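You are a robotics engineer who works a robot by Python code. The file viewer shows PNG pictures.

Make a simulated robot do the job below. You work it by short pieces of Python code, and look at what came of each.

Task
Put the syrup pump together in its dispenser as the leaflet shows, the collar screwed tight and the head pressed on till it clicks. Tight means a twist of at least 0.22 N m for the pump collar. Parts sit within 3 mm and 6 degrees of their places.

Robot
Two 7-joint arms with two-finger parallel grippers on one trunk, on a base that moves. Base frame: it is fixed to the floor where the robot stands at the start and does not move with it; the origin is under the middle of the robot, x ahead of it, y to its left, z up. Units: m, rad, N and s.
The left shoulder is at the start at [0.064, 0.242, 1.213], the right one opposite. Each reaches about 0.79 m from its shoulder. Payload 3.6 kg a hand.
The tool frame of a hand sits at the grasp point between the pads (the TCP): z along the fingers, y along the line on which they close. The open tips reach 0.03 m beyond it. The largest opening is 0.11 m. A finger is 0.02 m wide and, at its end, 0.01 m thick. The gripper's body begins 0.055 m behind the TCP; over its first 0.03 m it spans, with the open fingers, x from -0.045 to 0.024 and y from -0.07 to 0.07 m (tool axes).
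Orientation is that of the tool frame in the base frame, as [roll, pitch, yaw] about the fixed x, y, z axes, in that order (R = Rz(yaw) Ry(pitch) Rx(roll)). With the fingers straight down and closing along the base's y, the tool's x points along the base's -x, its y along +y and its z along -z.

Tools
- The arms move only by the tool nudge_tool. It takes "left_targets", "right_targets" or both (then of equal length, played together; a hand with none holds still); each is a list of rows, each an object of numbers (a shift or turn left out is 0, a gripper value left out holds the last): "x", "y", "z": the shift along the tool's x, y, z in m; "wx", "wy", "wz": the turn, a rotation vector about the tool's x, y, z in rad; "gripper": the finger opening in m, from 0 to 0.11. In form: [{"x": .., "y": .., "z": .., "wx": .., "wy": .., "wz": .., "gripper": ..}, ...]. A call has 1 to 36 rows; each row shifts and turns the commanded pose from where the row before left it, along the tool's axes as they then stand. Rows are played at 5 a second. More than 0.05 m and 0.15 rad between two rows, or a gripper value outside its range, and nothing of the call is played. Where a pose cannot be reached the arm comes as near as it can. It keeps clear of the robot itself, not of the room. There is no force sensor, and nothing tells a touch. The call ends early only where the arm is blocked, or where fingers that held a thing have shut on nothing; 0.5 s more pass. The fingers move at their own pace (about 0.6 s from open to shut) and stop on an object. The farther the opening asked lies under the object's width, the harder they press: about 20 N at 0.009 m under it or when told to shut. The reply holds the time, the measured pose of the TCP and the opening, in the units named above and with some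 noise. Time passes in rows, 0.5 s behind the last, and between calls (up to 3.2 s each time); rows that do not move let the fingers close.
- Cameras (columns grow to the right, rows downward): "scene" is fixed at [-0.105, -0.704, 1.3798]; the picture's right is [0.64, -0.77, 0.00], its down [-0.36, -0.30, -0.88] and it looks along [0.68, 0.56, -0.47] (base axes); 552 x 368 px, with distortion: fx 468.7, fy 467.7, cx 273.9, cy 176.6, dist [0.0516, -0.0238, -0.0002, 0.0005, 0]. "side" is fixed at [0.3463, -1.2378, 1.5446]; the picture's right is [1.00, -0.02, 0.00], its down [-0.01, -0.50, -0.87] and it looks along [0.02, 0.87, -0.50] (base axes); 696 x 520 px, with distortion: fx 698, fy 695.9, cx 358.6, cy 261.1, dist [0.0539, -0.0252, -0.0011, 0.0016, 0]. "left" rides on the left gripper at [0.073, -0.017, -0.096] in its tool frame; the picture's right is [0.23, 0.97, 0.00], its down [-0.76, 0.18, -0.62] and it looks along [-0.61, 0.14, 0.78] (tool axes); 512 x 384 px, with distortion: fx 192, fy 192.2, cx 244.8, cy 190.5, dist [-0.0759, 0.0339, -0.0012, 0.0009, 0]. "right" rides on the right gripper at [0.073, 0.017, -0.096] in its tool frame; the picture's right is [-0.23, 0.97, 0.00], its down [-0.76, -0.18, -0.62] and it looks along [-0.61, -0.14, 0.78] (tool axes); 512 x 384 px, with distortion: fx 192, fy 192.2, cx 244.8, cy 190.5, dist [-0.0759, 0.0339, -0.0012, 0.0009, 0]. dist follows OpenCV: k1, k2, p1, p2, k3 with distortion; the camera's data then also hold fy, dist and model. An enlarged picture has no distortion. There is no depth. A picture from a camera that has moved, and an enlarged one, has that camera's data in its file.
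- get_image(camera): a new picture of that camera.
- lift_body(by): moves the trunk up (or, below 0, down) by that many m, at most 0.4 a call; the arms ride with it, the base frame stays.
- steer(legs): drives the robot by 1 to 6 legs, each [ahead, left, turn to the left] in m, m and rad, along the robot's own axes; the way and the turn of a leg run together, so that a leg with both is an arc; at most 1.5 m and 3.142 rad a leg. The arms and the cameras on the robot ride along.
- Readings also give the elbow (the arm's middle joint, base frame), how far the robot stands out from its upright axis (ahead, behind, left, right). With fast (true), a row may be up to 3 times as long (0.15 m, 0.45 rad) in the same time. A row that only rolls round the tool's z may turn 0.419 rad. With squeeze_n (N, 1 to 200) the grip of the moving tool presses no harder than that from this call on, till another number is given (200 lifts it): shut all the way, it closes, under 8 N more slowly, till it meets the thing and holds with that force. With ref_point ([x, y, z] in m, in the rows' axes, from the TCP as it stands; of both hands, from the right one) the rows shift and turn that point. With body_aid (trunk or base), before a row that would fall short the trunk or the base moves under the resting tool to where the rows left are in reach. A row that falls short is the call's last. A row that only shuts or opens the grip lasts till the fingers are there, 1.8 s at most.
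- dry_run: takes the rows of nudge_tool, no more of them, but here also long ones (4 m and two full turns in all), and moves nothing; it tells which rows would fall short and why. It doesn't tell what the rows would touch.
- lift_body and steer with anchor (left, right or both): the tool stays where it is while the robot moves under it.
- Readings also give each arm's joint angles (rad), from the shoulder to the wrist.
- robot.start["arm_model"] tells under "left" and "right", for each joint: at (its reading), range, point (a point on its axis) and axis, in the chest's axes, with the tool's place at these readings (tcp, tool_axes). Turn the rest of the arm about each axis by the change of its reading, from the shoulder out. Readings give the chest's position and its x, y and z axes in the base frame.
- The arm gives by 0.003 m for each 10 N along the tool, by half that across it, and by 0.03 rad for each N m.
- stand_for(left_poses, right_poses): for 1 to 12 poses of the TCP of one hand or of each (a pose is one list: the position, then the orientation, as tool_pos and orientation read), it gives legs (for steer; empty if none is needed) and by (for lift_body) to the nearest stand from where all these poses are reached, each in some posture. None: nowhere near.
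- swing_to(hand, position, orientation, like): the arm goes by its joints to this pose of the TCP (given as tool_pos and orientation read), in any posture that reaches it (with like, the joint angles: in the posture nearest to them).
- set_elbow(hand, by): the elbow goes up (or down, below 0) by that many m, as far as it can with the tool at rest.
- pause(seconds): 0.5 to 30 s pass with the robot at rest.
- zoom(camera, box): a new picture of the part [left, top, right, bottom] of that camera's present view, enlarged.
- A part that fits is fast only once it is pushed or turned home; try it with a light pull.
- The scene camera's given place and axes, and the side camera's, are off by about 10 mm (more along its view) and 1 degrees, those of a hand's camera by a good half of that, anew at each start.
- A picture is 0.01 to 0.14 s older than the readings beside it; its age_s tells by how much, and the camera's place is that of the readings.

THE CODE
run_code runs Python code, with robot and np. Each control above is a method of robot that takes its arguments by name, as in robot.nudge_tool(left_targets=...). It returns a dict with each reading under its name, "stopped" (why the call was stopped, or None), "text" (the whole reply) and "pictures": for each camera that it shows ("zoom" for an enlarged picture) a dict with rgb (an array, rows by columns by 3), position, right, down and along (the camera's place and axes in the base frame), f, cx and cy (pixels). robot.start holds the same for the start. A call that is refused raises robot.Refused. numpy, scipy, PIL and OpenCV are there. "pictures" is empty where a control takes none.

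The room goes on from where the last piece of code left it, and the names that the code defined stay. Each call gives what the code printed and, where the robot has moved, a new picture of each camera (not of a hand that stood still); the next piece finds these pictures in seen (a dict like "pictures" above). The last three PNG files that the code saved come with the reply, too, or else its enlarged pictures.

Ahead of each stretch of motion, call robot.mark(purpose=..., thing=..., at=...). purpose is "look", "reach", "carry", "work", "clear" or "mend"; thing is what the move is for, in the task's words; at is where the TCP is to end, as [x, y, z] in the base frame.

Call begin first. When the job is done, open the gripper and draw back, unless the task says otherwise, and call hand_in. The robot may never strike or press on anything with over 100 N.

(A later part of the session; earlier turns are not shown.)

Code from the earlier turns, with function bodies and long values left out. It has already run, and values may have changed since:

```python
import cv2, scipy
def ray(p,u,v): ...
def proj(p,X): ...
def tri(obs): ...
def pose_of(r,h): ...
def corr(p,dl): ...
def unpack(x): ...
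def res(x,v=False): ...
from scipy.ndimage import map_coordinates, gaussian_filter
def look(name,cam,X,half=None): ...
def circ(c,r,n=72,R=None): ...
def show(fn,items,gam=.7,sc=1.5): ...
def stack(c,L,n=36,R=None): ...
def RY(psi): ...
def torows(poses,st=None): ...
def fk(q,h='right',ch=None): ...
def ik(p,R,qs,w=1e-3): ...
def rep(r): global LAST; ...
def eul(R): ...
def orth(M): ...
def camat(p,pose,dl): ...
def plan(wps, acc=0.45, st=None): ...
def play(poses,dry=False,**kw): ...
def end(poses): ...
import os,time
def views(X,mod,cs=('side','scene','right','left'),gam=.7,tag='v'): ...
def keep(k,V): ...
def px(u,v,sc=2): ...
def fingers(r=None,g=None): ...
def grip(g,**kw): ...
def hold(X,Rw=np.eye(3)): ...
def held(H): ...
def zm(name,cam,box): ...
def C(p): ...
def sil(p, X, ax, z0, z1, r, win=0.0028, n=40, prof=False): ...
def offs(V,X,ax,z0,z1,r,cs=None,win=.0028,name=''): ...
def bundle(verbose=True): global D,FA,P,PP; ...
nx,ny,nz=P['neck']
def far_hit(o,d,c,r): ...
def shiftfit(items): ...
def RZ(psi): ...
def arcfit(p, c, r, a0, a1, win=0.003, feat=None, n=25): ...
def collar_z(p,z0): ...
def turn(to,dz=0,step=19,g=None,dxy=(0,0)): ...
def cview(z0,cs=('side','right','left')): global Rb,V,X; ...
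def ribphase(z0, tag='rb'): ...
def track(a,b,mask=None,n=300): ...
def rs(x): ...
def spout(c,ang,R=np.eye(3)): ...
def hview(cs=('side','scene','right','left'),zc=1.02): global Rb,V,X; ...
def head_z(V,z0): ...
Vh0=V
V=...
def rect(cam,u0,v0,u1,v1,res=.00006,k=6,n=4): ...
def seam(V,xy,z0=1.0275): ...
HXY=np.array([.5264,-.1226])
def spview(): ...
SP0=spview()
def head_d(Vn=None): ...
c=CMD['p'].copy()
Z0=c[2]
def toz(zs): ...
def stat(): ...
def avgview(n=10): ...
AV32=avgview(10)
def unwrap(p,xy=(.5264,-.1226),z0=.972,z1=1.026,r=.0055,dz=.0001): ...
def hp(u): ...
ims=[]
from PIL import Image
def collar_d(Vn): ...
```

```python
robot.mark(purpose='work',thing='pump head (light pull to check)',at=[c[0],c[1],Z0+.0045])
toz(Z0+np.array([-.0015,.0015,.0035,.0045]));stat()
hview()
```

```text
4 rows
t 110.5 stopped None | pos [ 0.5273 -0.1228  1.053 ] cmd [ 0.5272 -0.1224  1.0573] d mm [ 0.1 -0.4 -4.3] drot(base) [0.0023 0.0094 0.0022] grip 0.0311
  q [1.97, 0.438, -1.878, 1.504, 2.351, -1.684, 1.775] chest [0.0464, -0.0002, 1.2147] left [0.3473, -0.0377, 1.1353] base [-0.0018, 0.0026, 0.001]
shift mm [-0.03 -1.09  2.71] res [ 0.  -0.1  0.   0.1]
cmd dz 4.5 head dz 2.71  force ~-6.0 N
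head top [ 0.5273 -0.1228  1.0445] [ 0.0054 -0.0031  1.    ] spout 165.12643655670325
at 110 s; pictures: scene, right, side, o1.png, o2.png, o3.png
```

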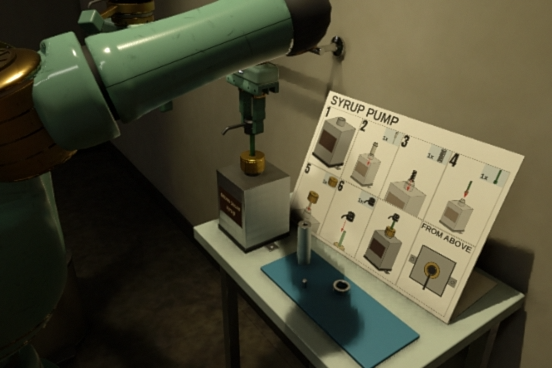

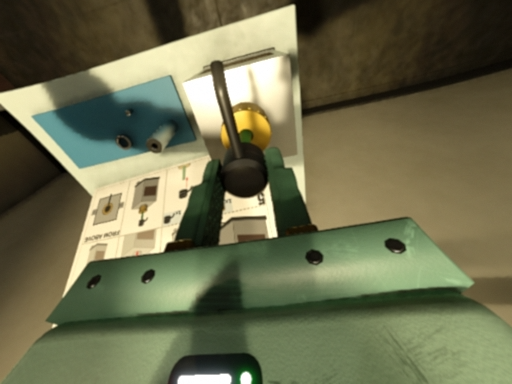

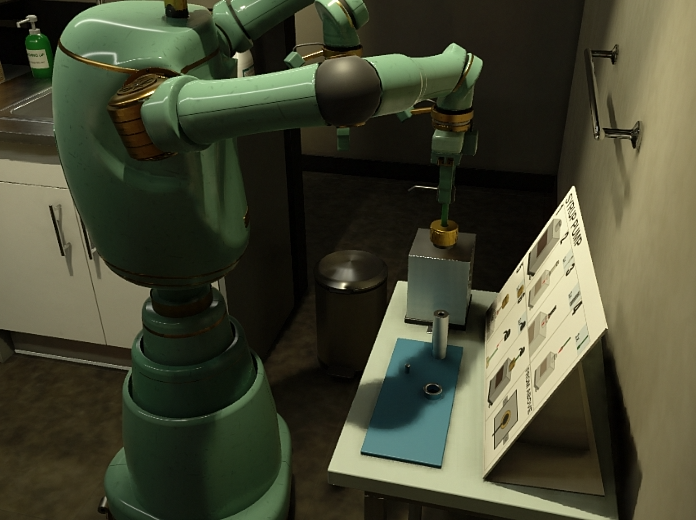

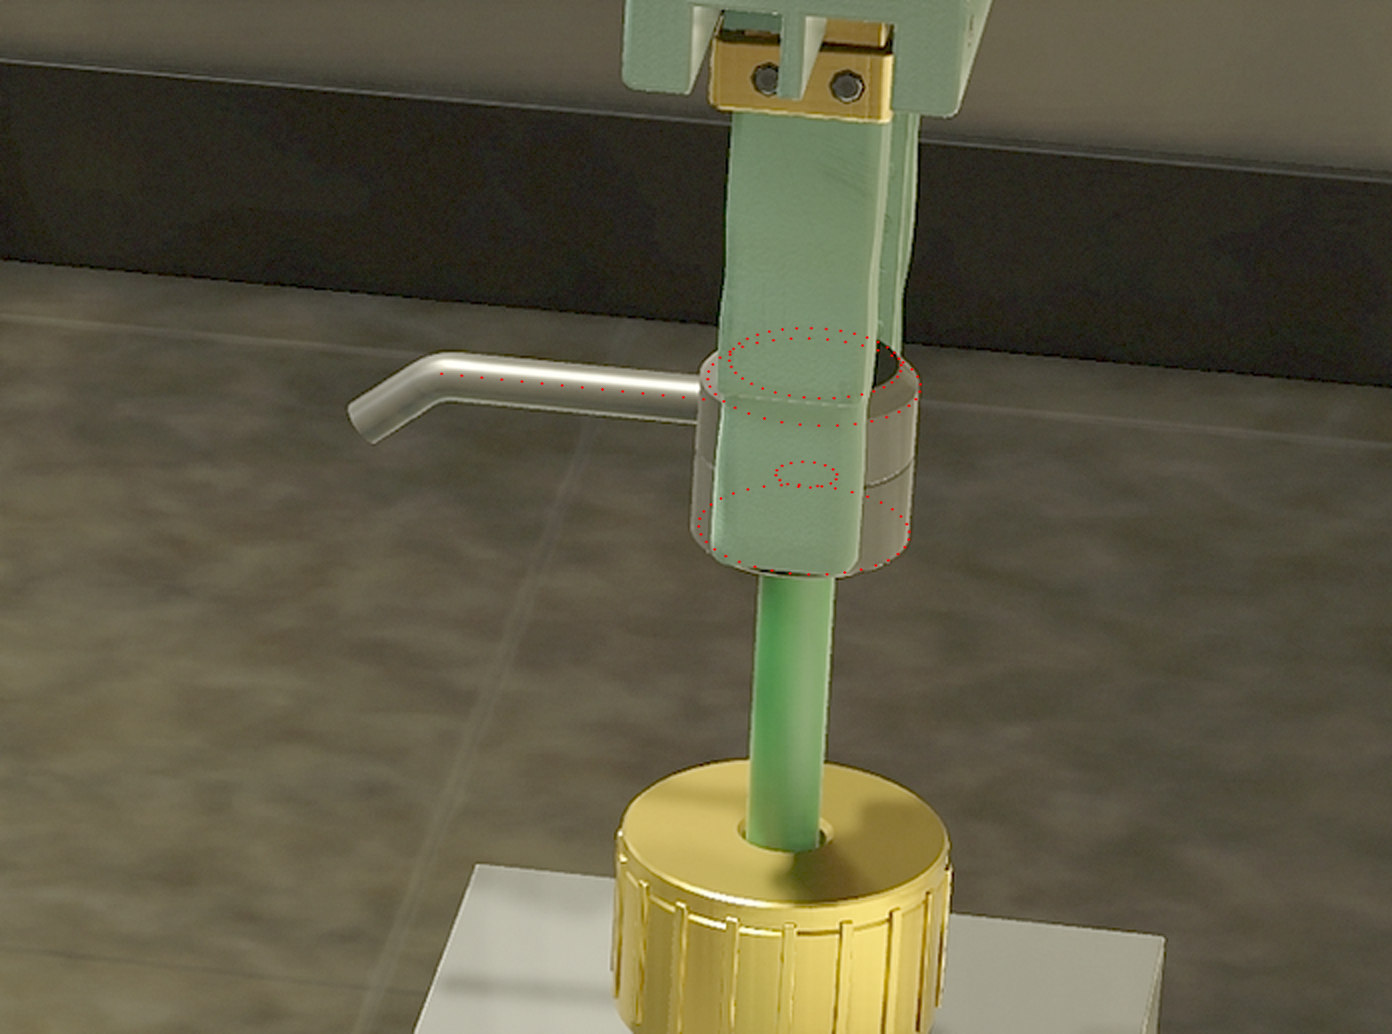

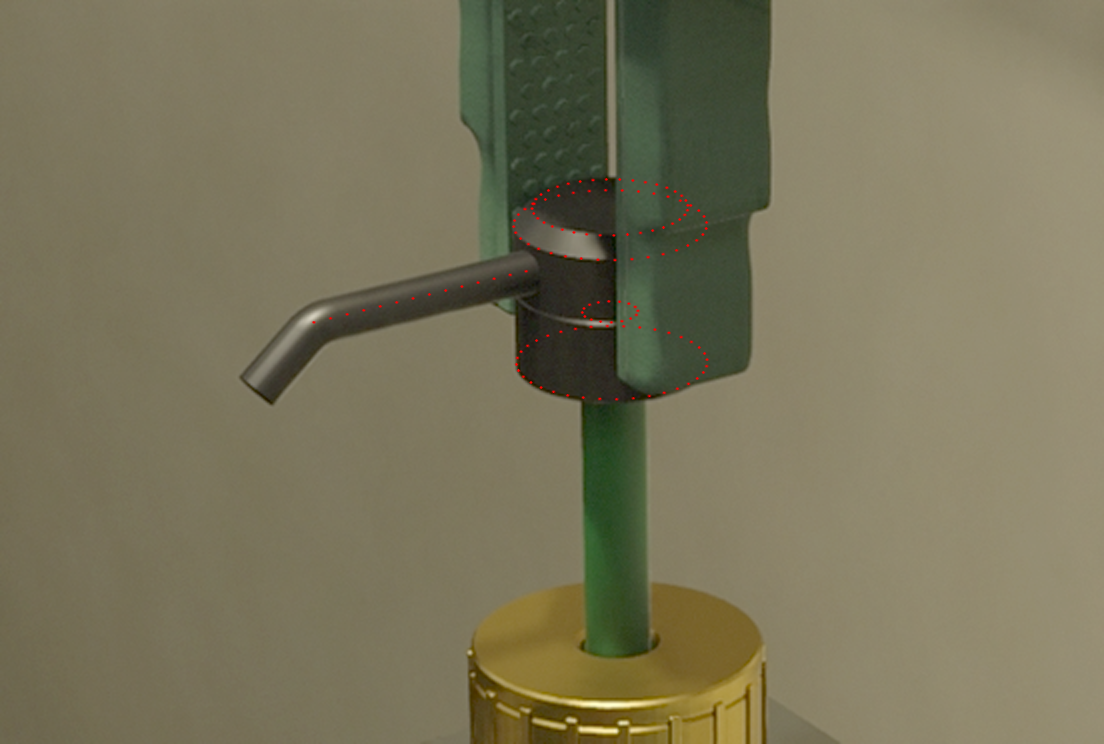

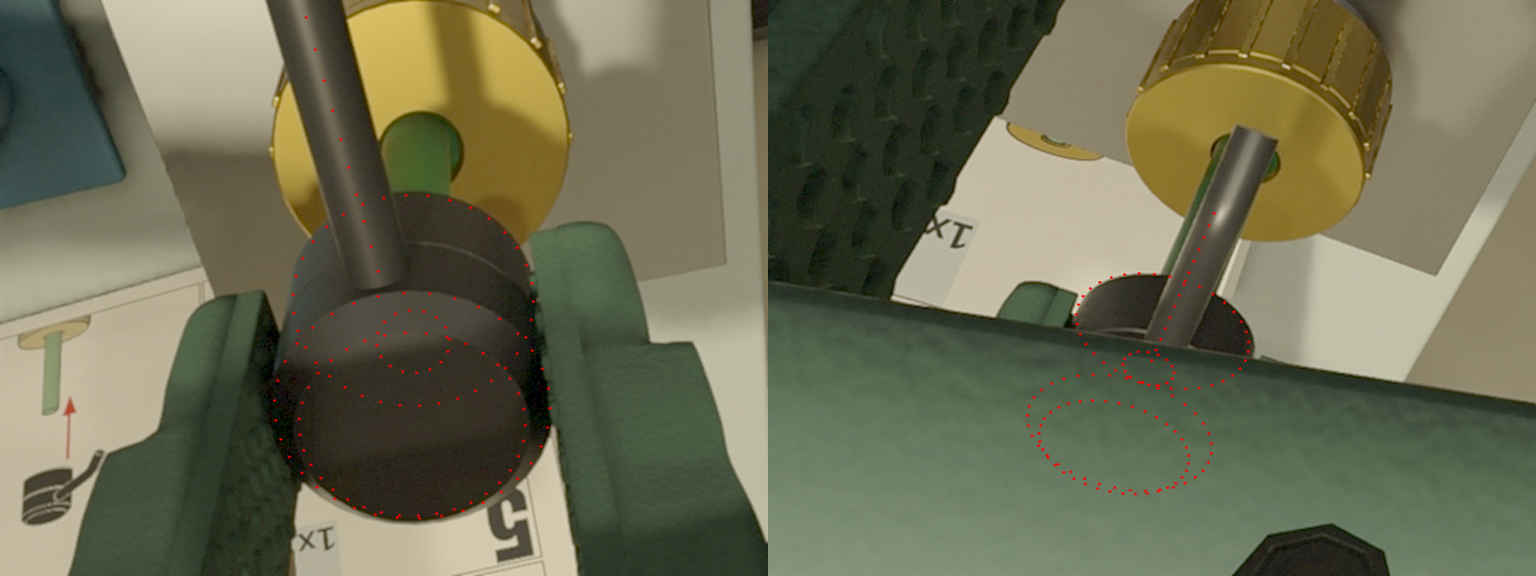

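```python
robot.mark(purpose='work',thing='pump head',at=[c[0],c[1],Z0-.004])
toz(Z0+np.array([.003,0,-.0028,-.004]));stat()
hview()
```

```text
4 rows
t 112.0 stopped None | pos [ 0.527  -0.123   1.0469] cmd [ 0.5272 -0.1224  1.0488] d mm [-0.2 -0.6 -1.9] drot(base) [0.001  0.0046 0.0022] grip 0.0311
  q [1.958, 0.436, -1.88, 1.504, 2.332, -1.672, 1.775] chest [0.0441, -0.0005, 1.2147] left [0.3465, -0.0376, 1.1354] base [-0.0018, 0.0026, 0.001]
shift mm [ 0.23  0.08 -2.58] res [-0.   0.1 -0.  -0.1]
cmd dz -4.0 head dz -2.58  force ~4.7 N
head top [ 0.527  -0.123   1.0384] [ 0.0006 -0.0018  1.    ] spout 165.12643655670325
at 112 s; pictures: scene, right, side, o1.png, o2.png, o3.png
```

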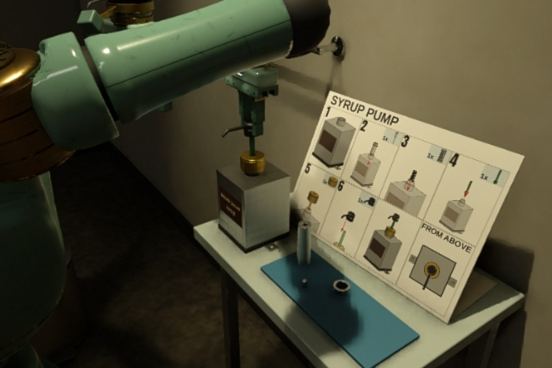

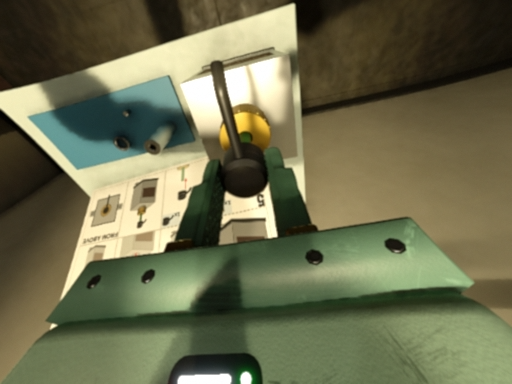

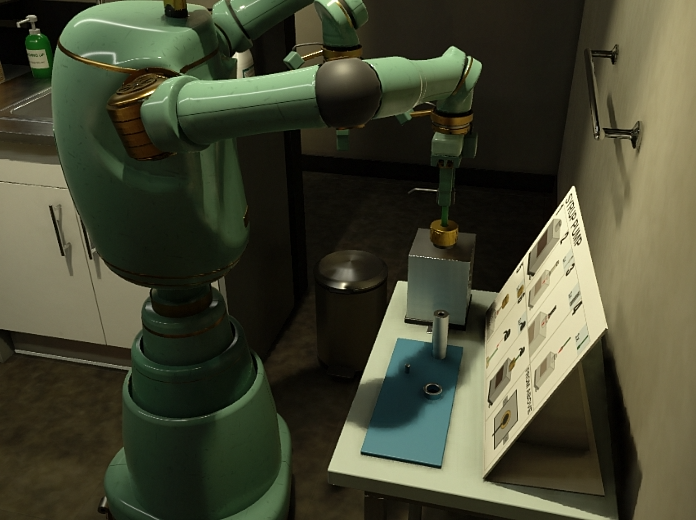

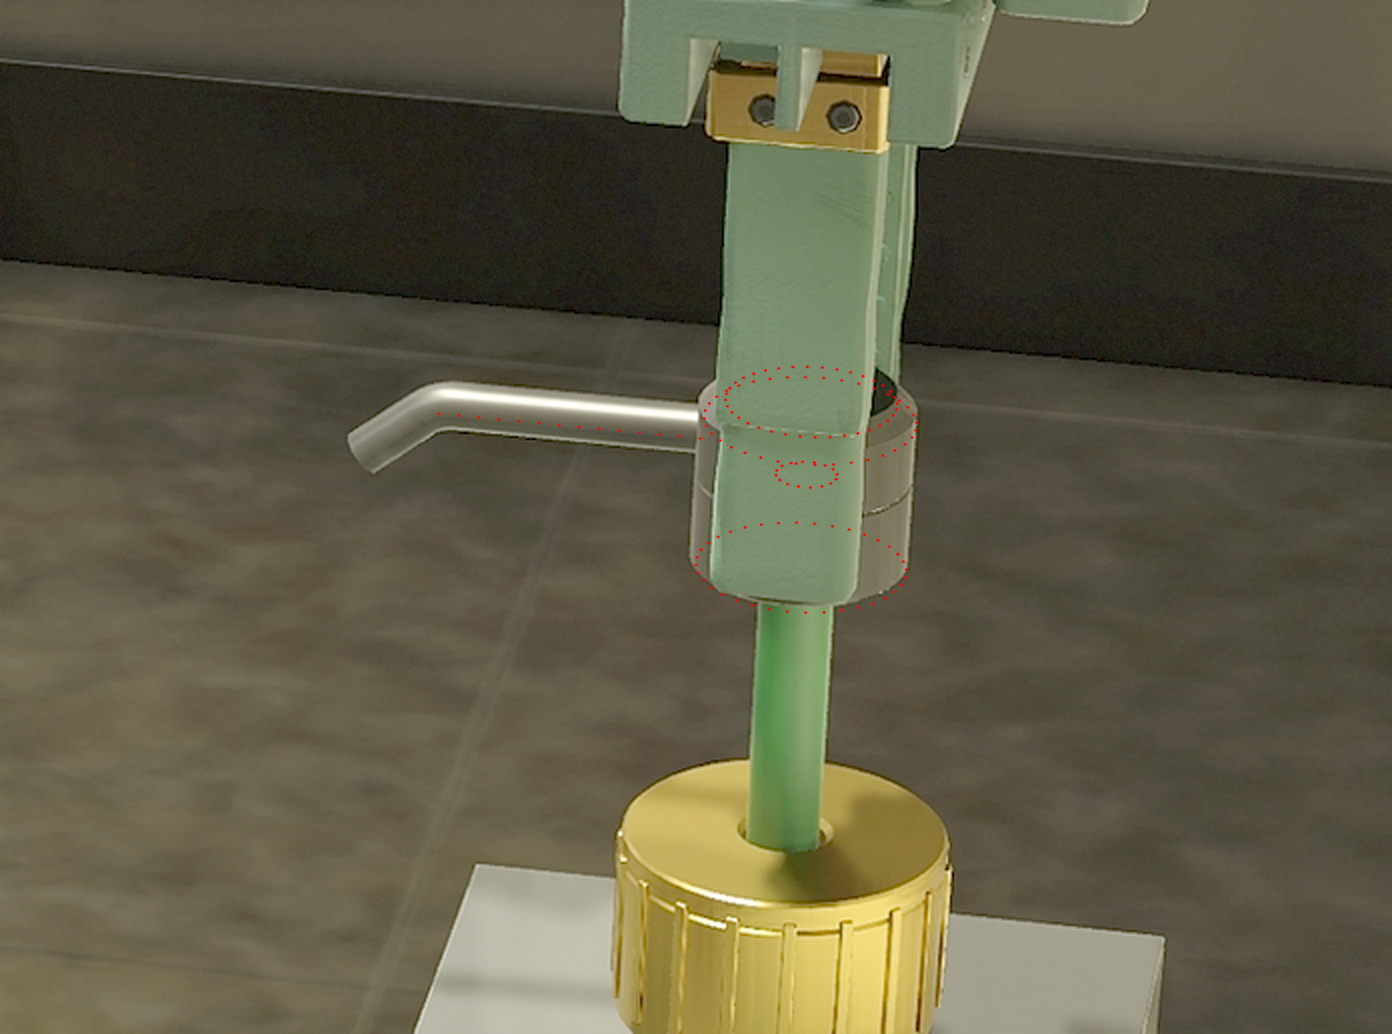

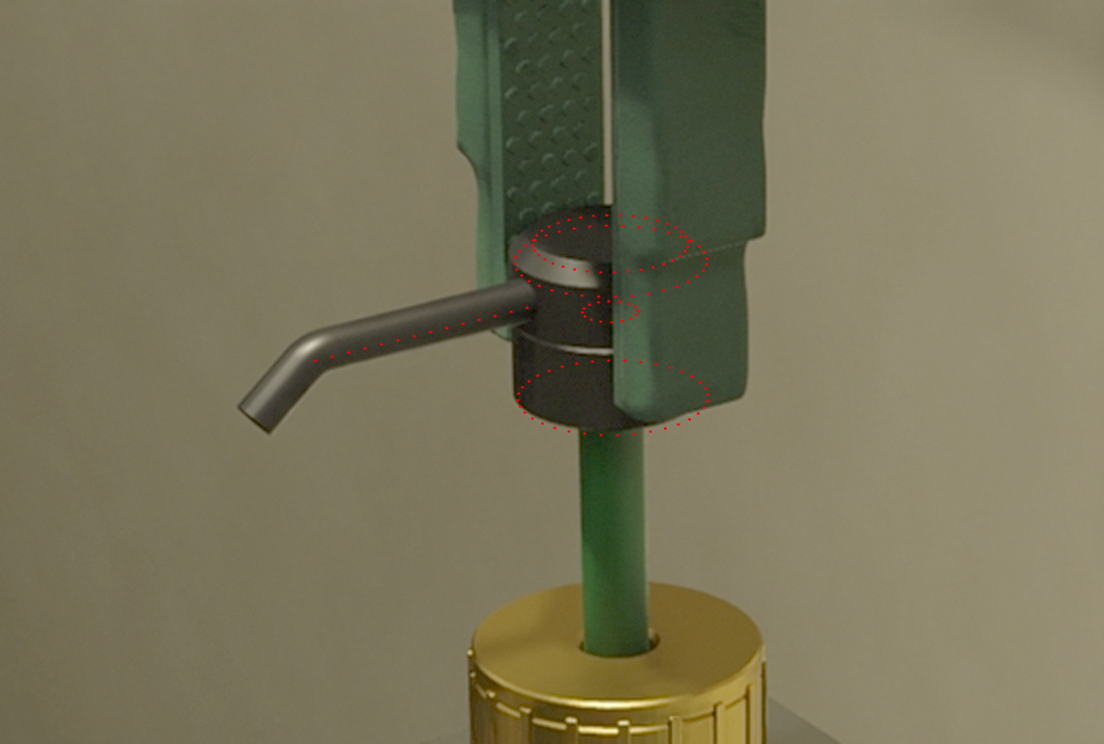

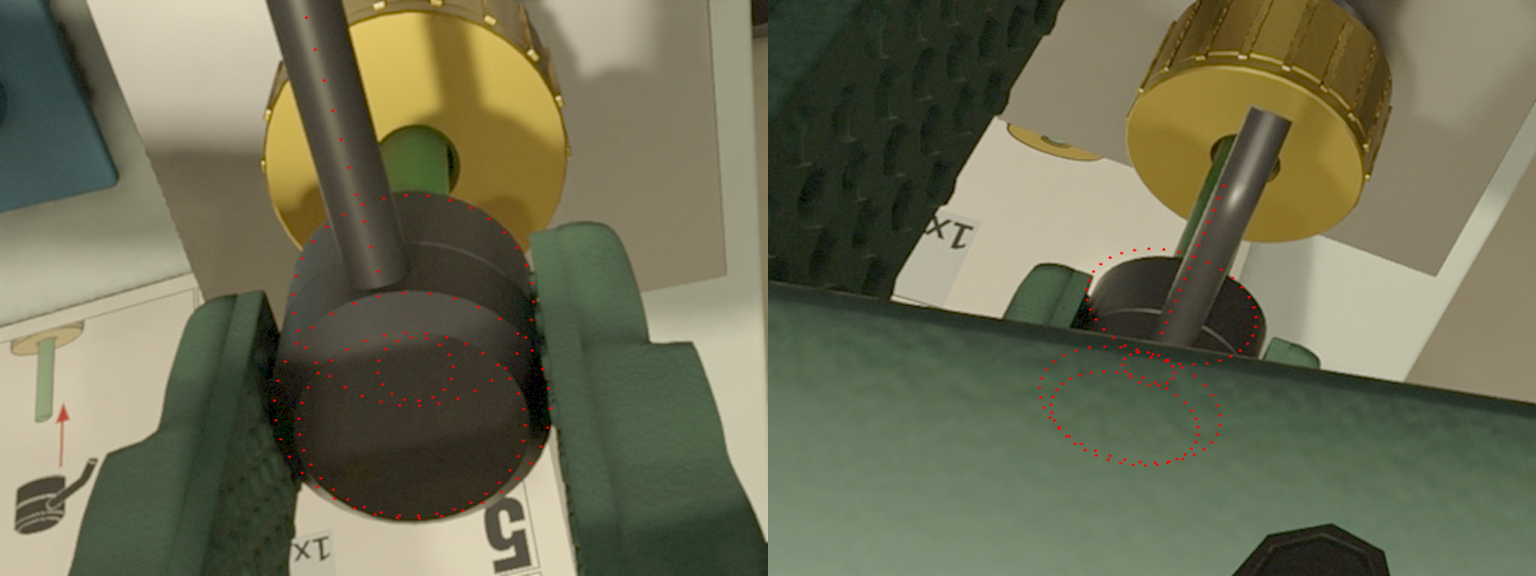

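```python
robot.mark(purpose='work',thing='pump head',at=[c[0],c[1],Z0-.0036])
toz(Z0-np.array([.0075,.0115,.0143,.0146,.0115,.007,.0036]));stat()
hview()
```

```text
7 rows
t 113.9 stopped None | pos [ 0.527  -0.1218  1.0473] cmd [ 0.5272 -0.1224  1.0492] d mm [-0.2  0.6 -1.9] drot(base) [0.0015 0.0065 0.0022] grip 0.0311
  q [1.958, 0.438, -1.88, 1.51, 2.332, -1.672, 1.777] chest [0.0446, -0.0006, 1.2145] left [0.3468, -0.0377, 1.1356] base [-0.0018, 0.0026, 0.001]
shift mm [-0.72 -0.19 -1.38] res [-0.   0.1 -0.  -0.1]
cmd dz -3.6 head dz -1.38  force ~7.4 N
head top [ 0.527  -0.1218  1.0388] [ 0.0025 -0.0023  1.    ] spout 165.12643655670325
at 114 s; pictures: scene, side, o1.png, o2.png, o3.png
```

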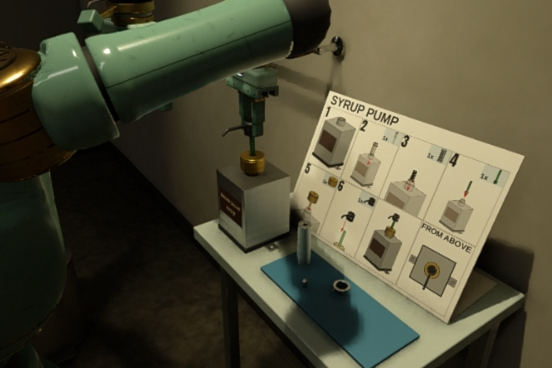

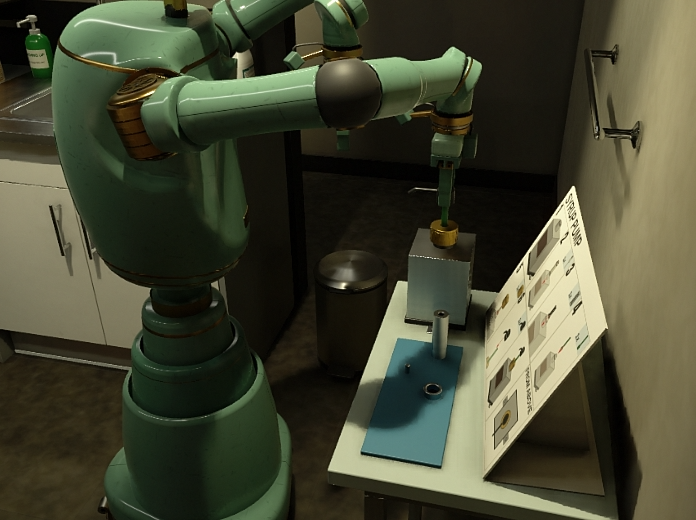

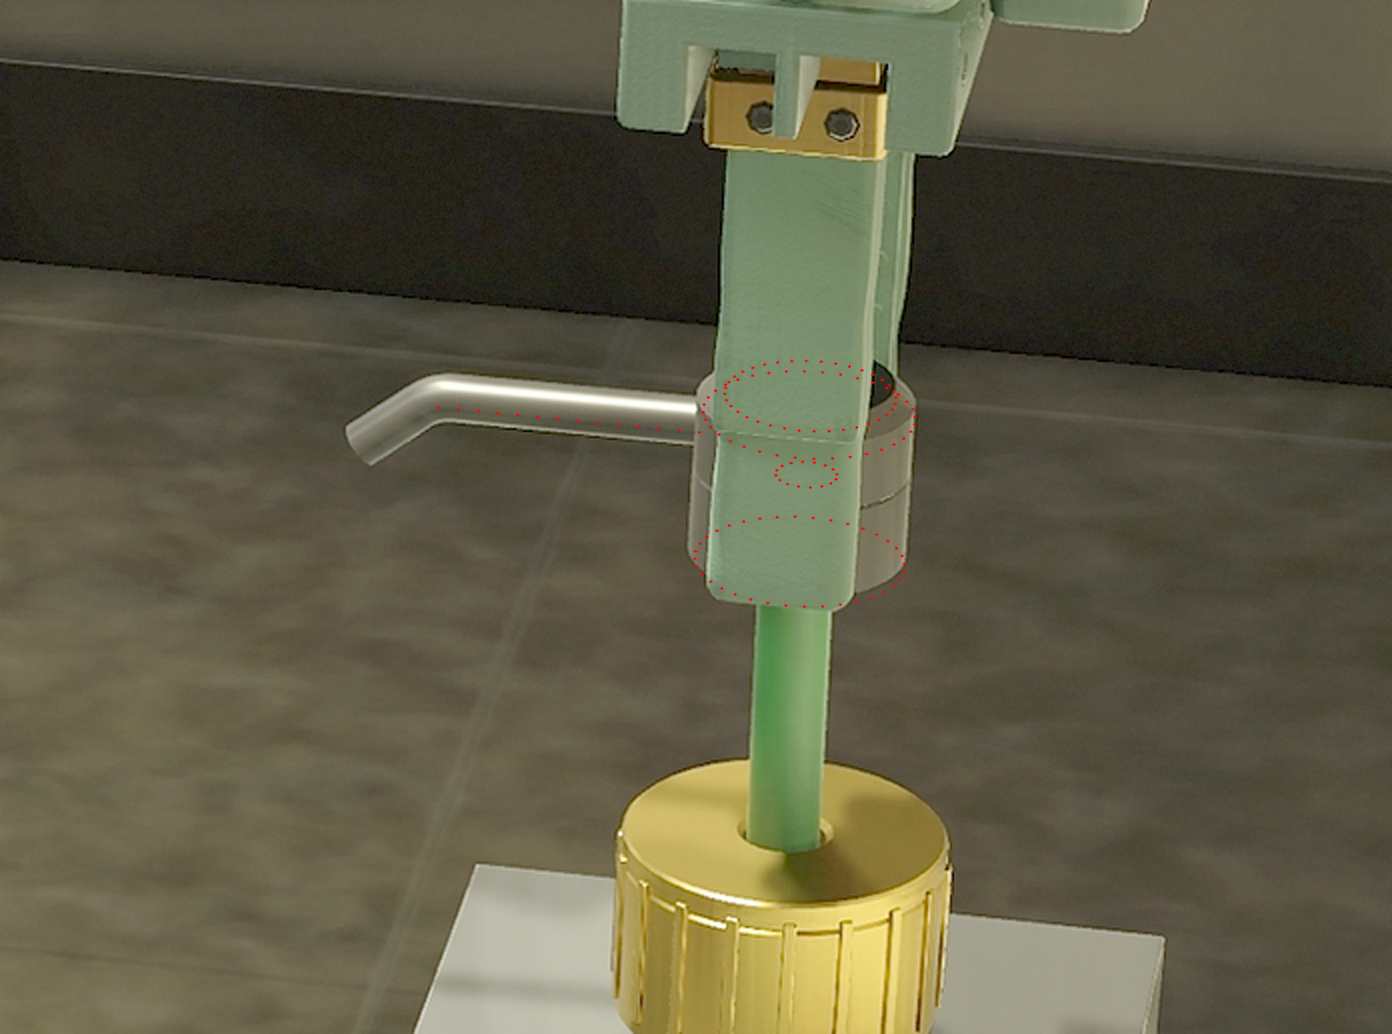

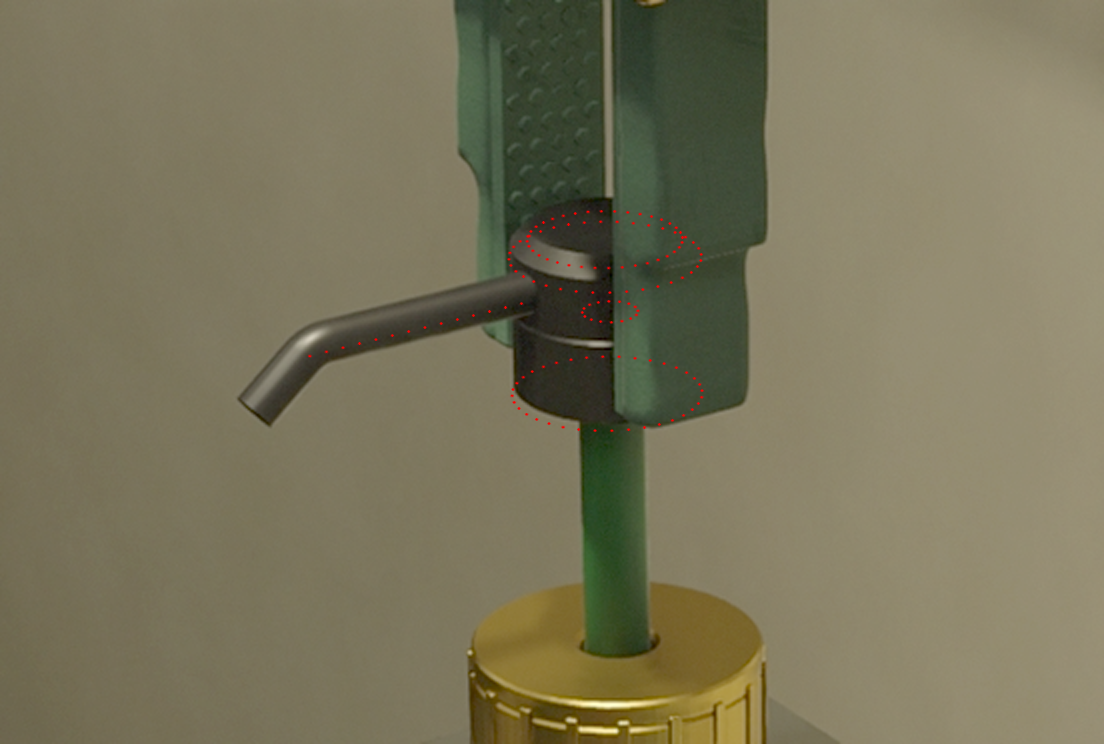

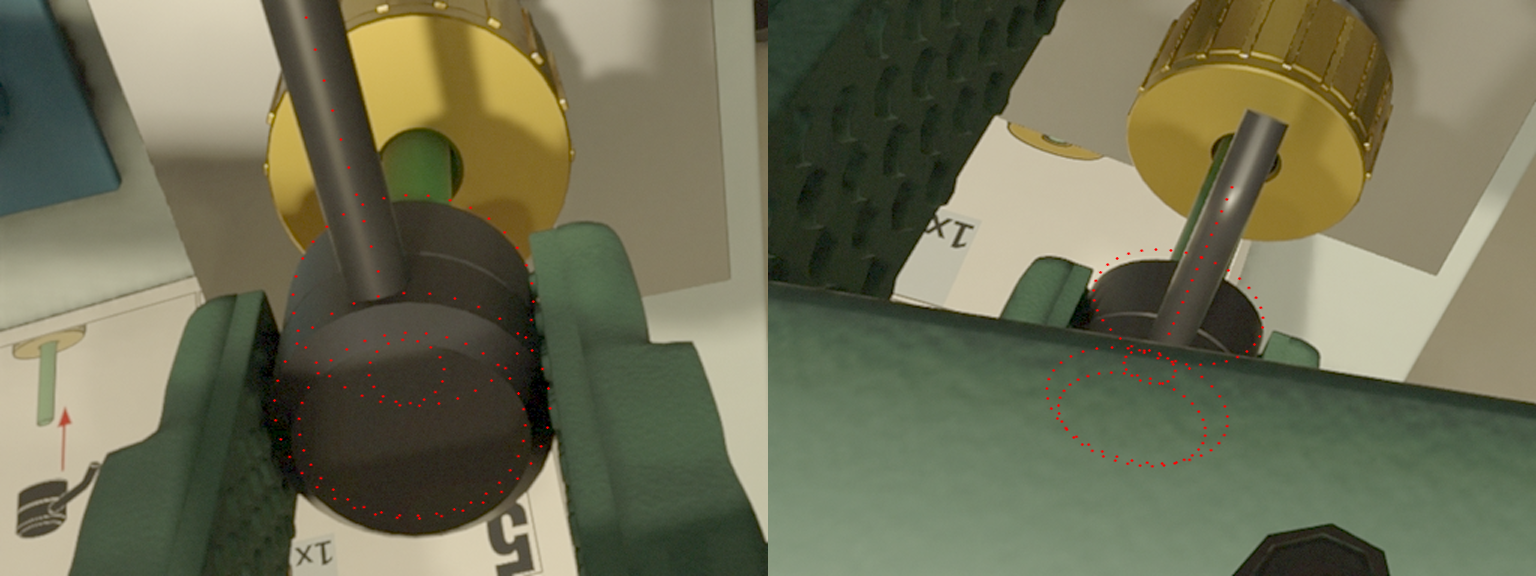

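```python
robot.mark(purpose='work',thing='pump head',at=[c[0],c[1],Z0-.0058])
toz(Z0-np.array([.0058]));stat()
hview()
seam(V,HXY)
```

```text
1 rows
t 114.4 stopped None | pos [ 0.5266 -0.1221  1.0444] cmd [ 0.5272 -0.1224  1.047 ] d mm [-0.6  0.3 -2.6] drot(base) [0.0015 0.0065 0.0022] grip 0.0311
  q [1.955, 0.44, -1.88, 1.51, 2.328, -1.669, 1.777] chest [0.0446, -0.0006, 1.2146] left [0.3468, -0.0377, 1.1354] base [-0.0018, 0.0026, 0.001]
shift mm [-0.7  -0.19 -2.38] res [-0.   0.4 -0.1 -0.4]
cmd dz -5.8 head dz -2.38  force ~11.4 N
head top [ 0.5266 -0.1221  1.0359] [ 0.0025 -0.0023  1.    ] spout 165.12643655670325
  seam highlight z [1.0305 1.0259]
at 114 s; pictures: scene, side, o1.png, o2.png, o3.png
```

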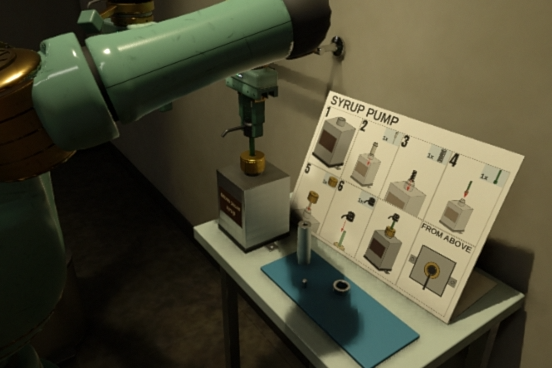

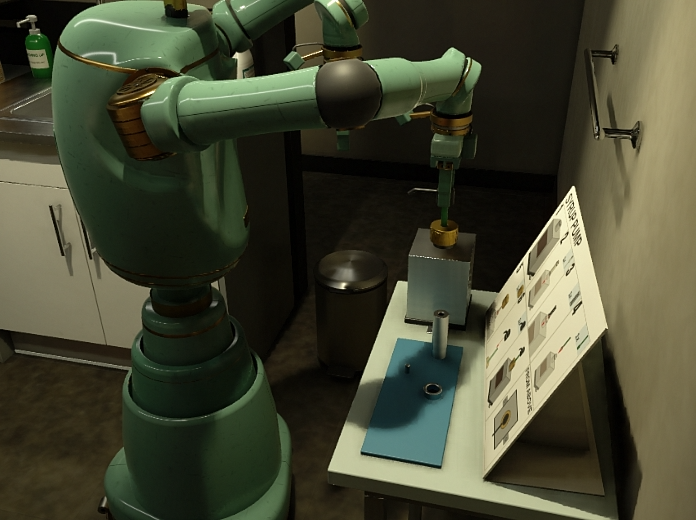

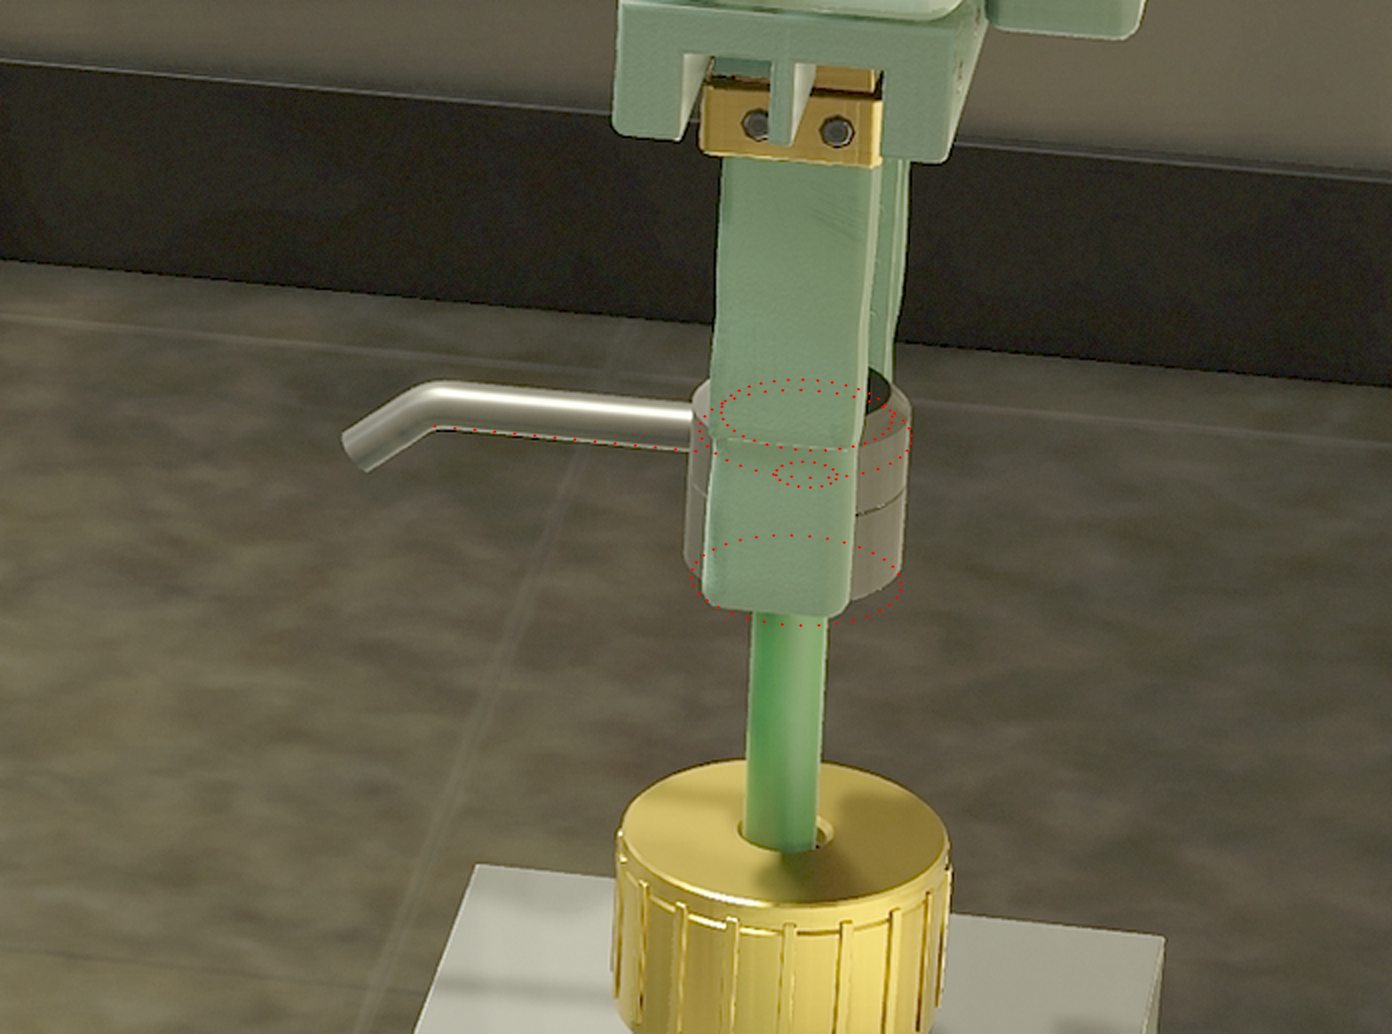

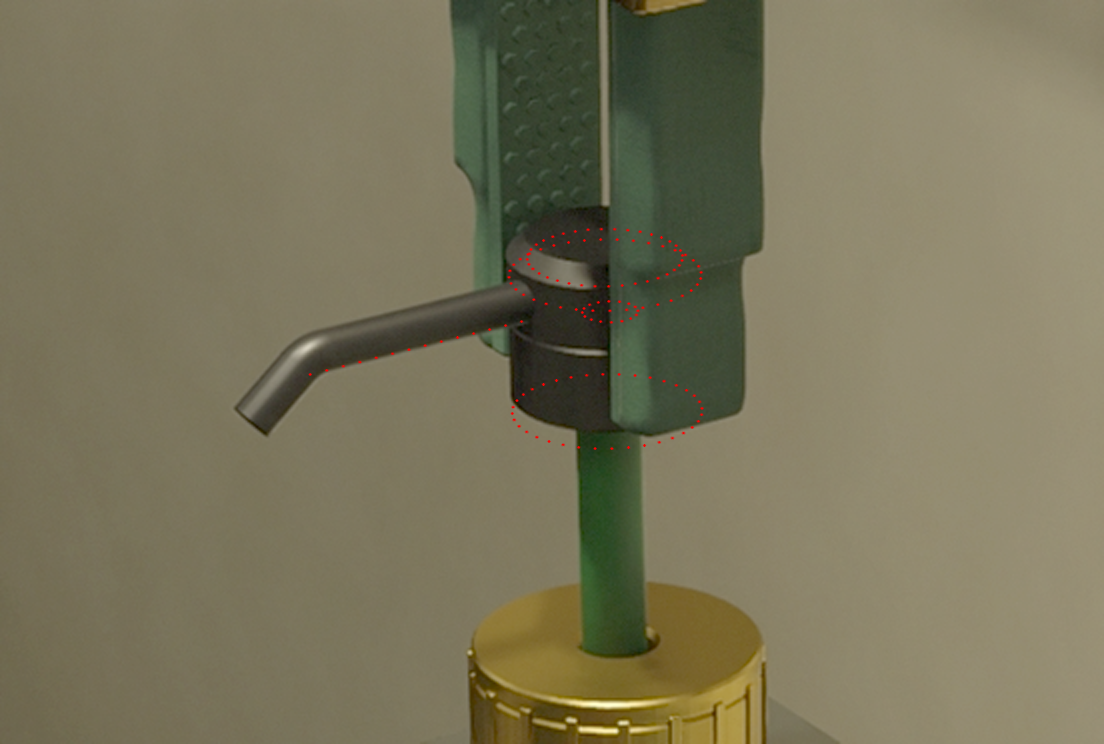

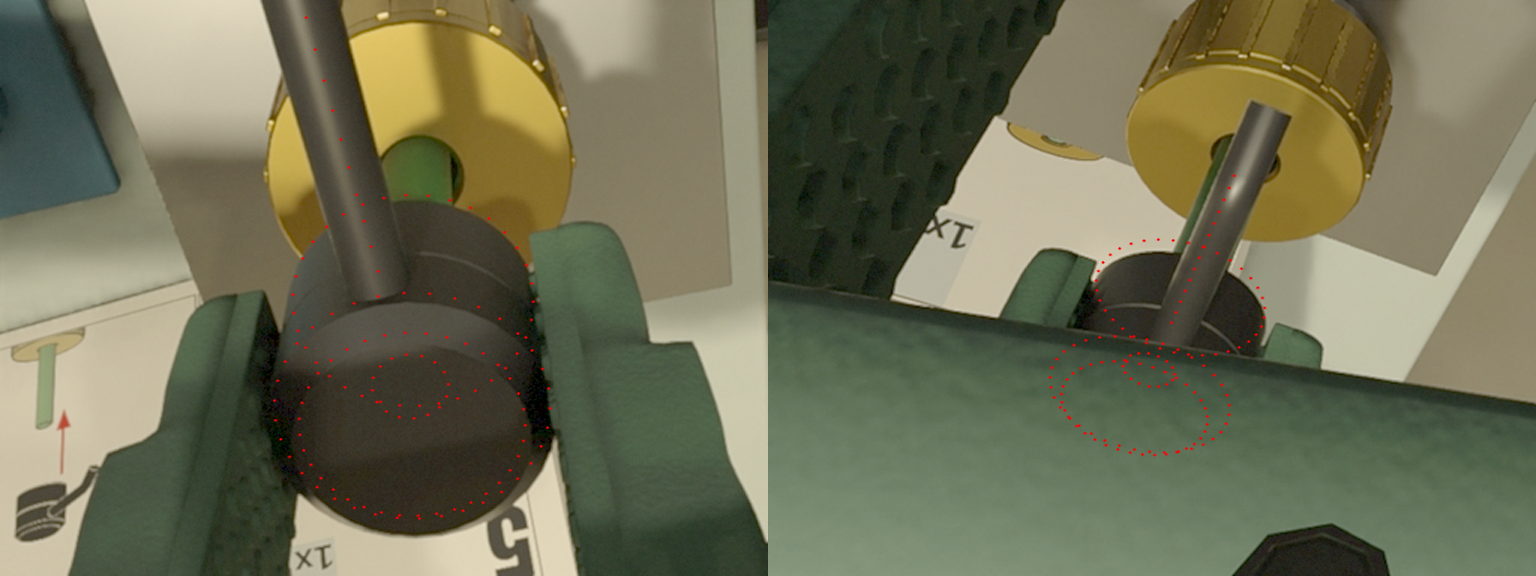

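```python
robot.mark(purpose='clear',thing='pump head',at=[.48,-.32,1.15])
grip(.06)
d=head_d()
if d[2]<-.0018:
    play(plan([dict(p=[c[0],c[1],1.13],g=.09,b=.03,v=.14),dict(p=[.48,-.32,1.15],g=.11)],acc=.35))
    head_d()
V={cm:look('f'+cm,cm,[nx-.015,ny,1.0]) for cm in('side','scene','left')}
seam(V,HXY)
print('rib phase',ribphase(.9677))
collar_d(spview())
time.sleep(.05)
show('o1.png',[(V['side'],[])],sc=2,gam=.5);show('o2.png',[(V['scene'],[])],sc=2,gam=.5);show('o3.png',[(V['left'],[])],sc=2,gam=.5)
```

```text
t 115.0 stopped None | pos [ 0.5271 -0.1223  1.0439] cmd [ 0.5272 -0.1224  1.047 ] d mm [-0.1  0.1 -3.1] drot(base) [0.0015 0.0065 0.0022] grip 0.0601
  q [1.953, 0.438, -1.88, 1.508, 2.327, -1.669, 1.775] chest [0.0446, -0.0006, 1.2146] left [0.3468, -0.0377, 1.1353] base [-0.0018, 0.0026, 0.001]
shift mm [ 0.28 -0.16 -2.01] res [ 0.  -0.1  0.   0.1]
10 rows
t 117.5 stopped None | pos [ 0.48   -0.3212  1.1467] cmd [ 0.48 -0.32  1.15] d mm [ 0.  -1.2 -3.3] drot(base) [0.     0.0048 0.0022] grip 0.1077
  q [2.238, 0.963, -1.909, 1.698, 2.557, -2.021, 1.628] chest [0.0446, -0.0007, 1.2146] left [0.3469, -0.0377, 1.1353] base [-0.0018, 0.0026, 0.001]
shift mm [ 0.28 -0.16 -2.01] res [ 0.  -0.1  0.   0.1]
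  seam highlight z [1.0261 1.0263]
  rib phase hand, room [4.0, 4.1]
rib phase [4.0, 4.1]
 collar side 0.98 0.0 0.0
 collar scene 0.99 0.0 0.0
at 117 s; pictures: scene, right, side, o1.png, o2.png, o3.png
```

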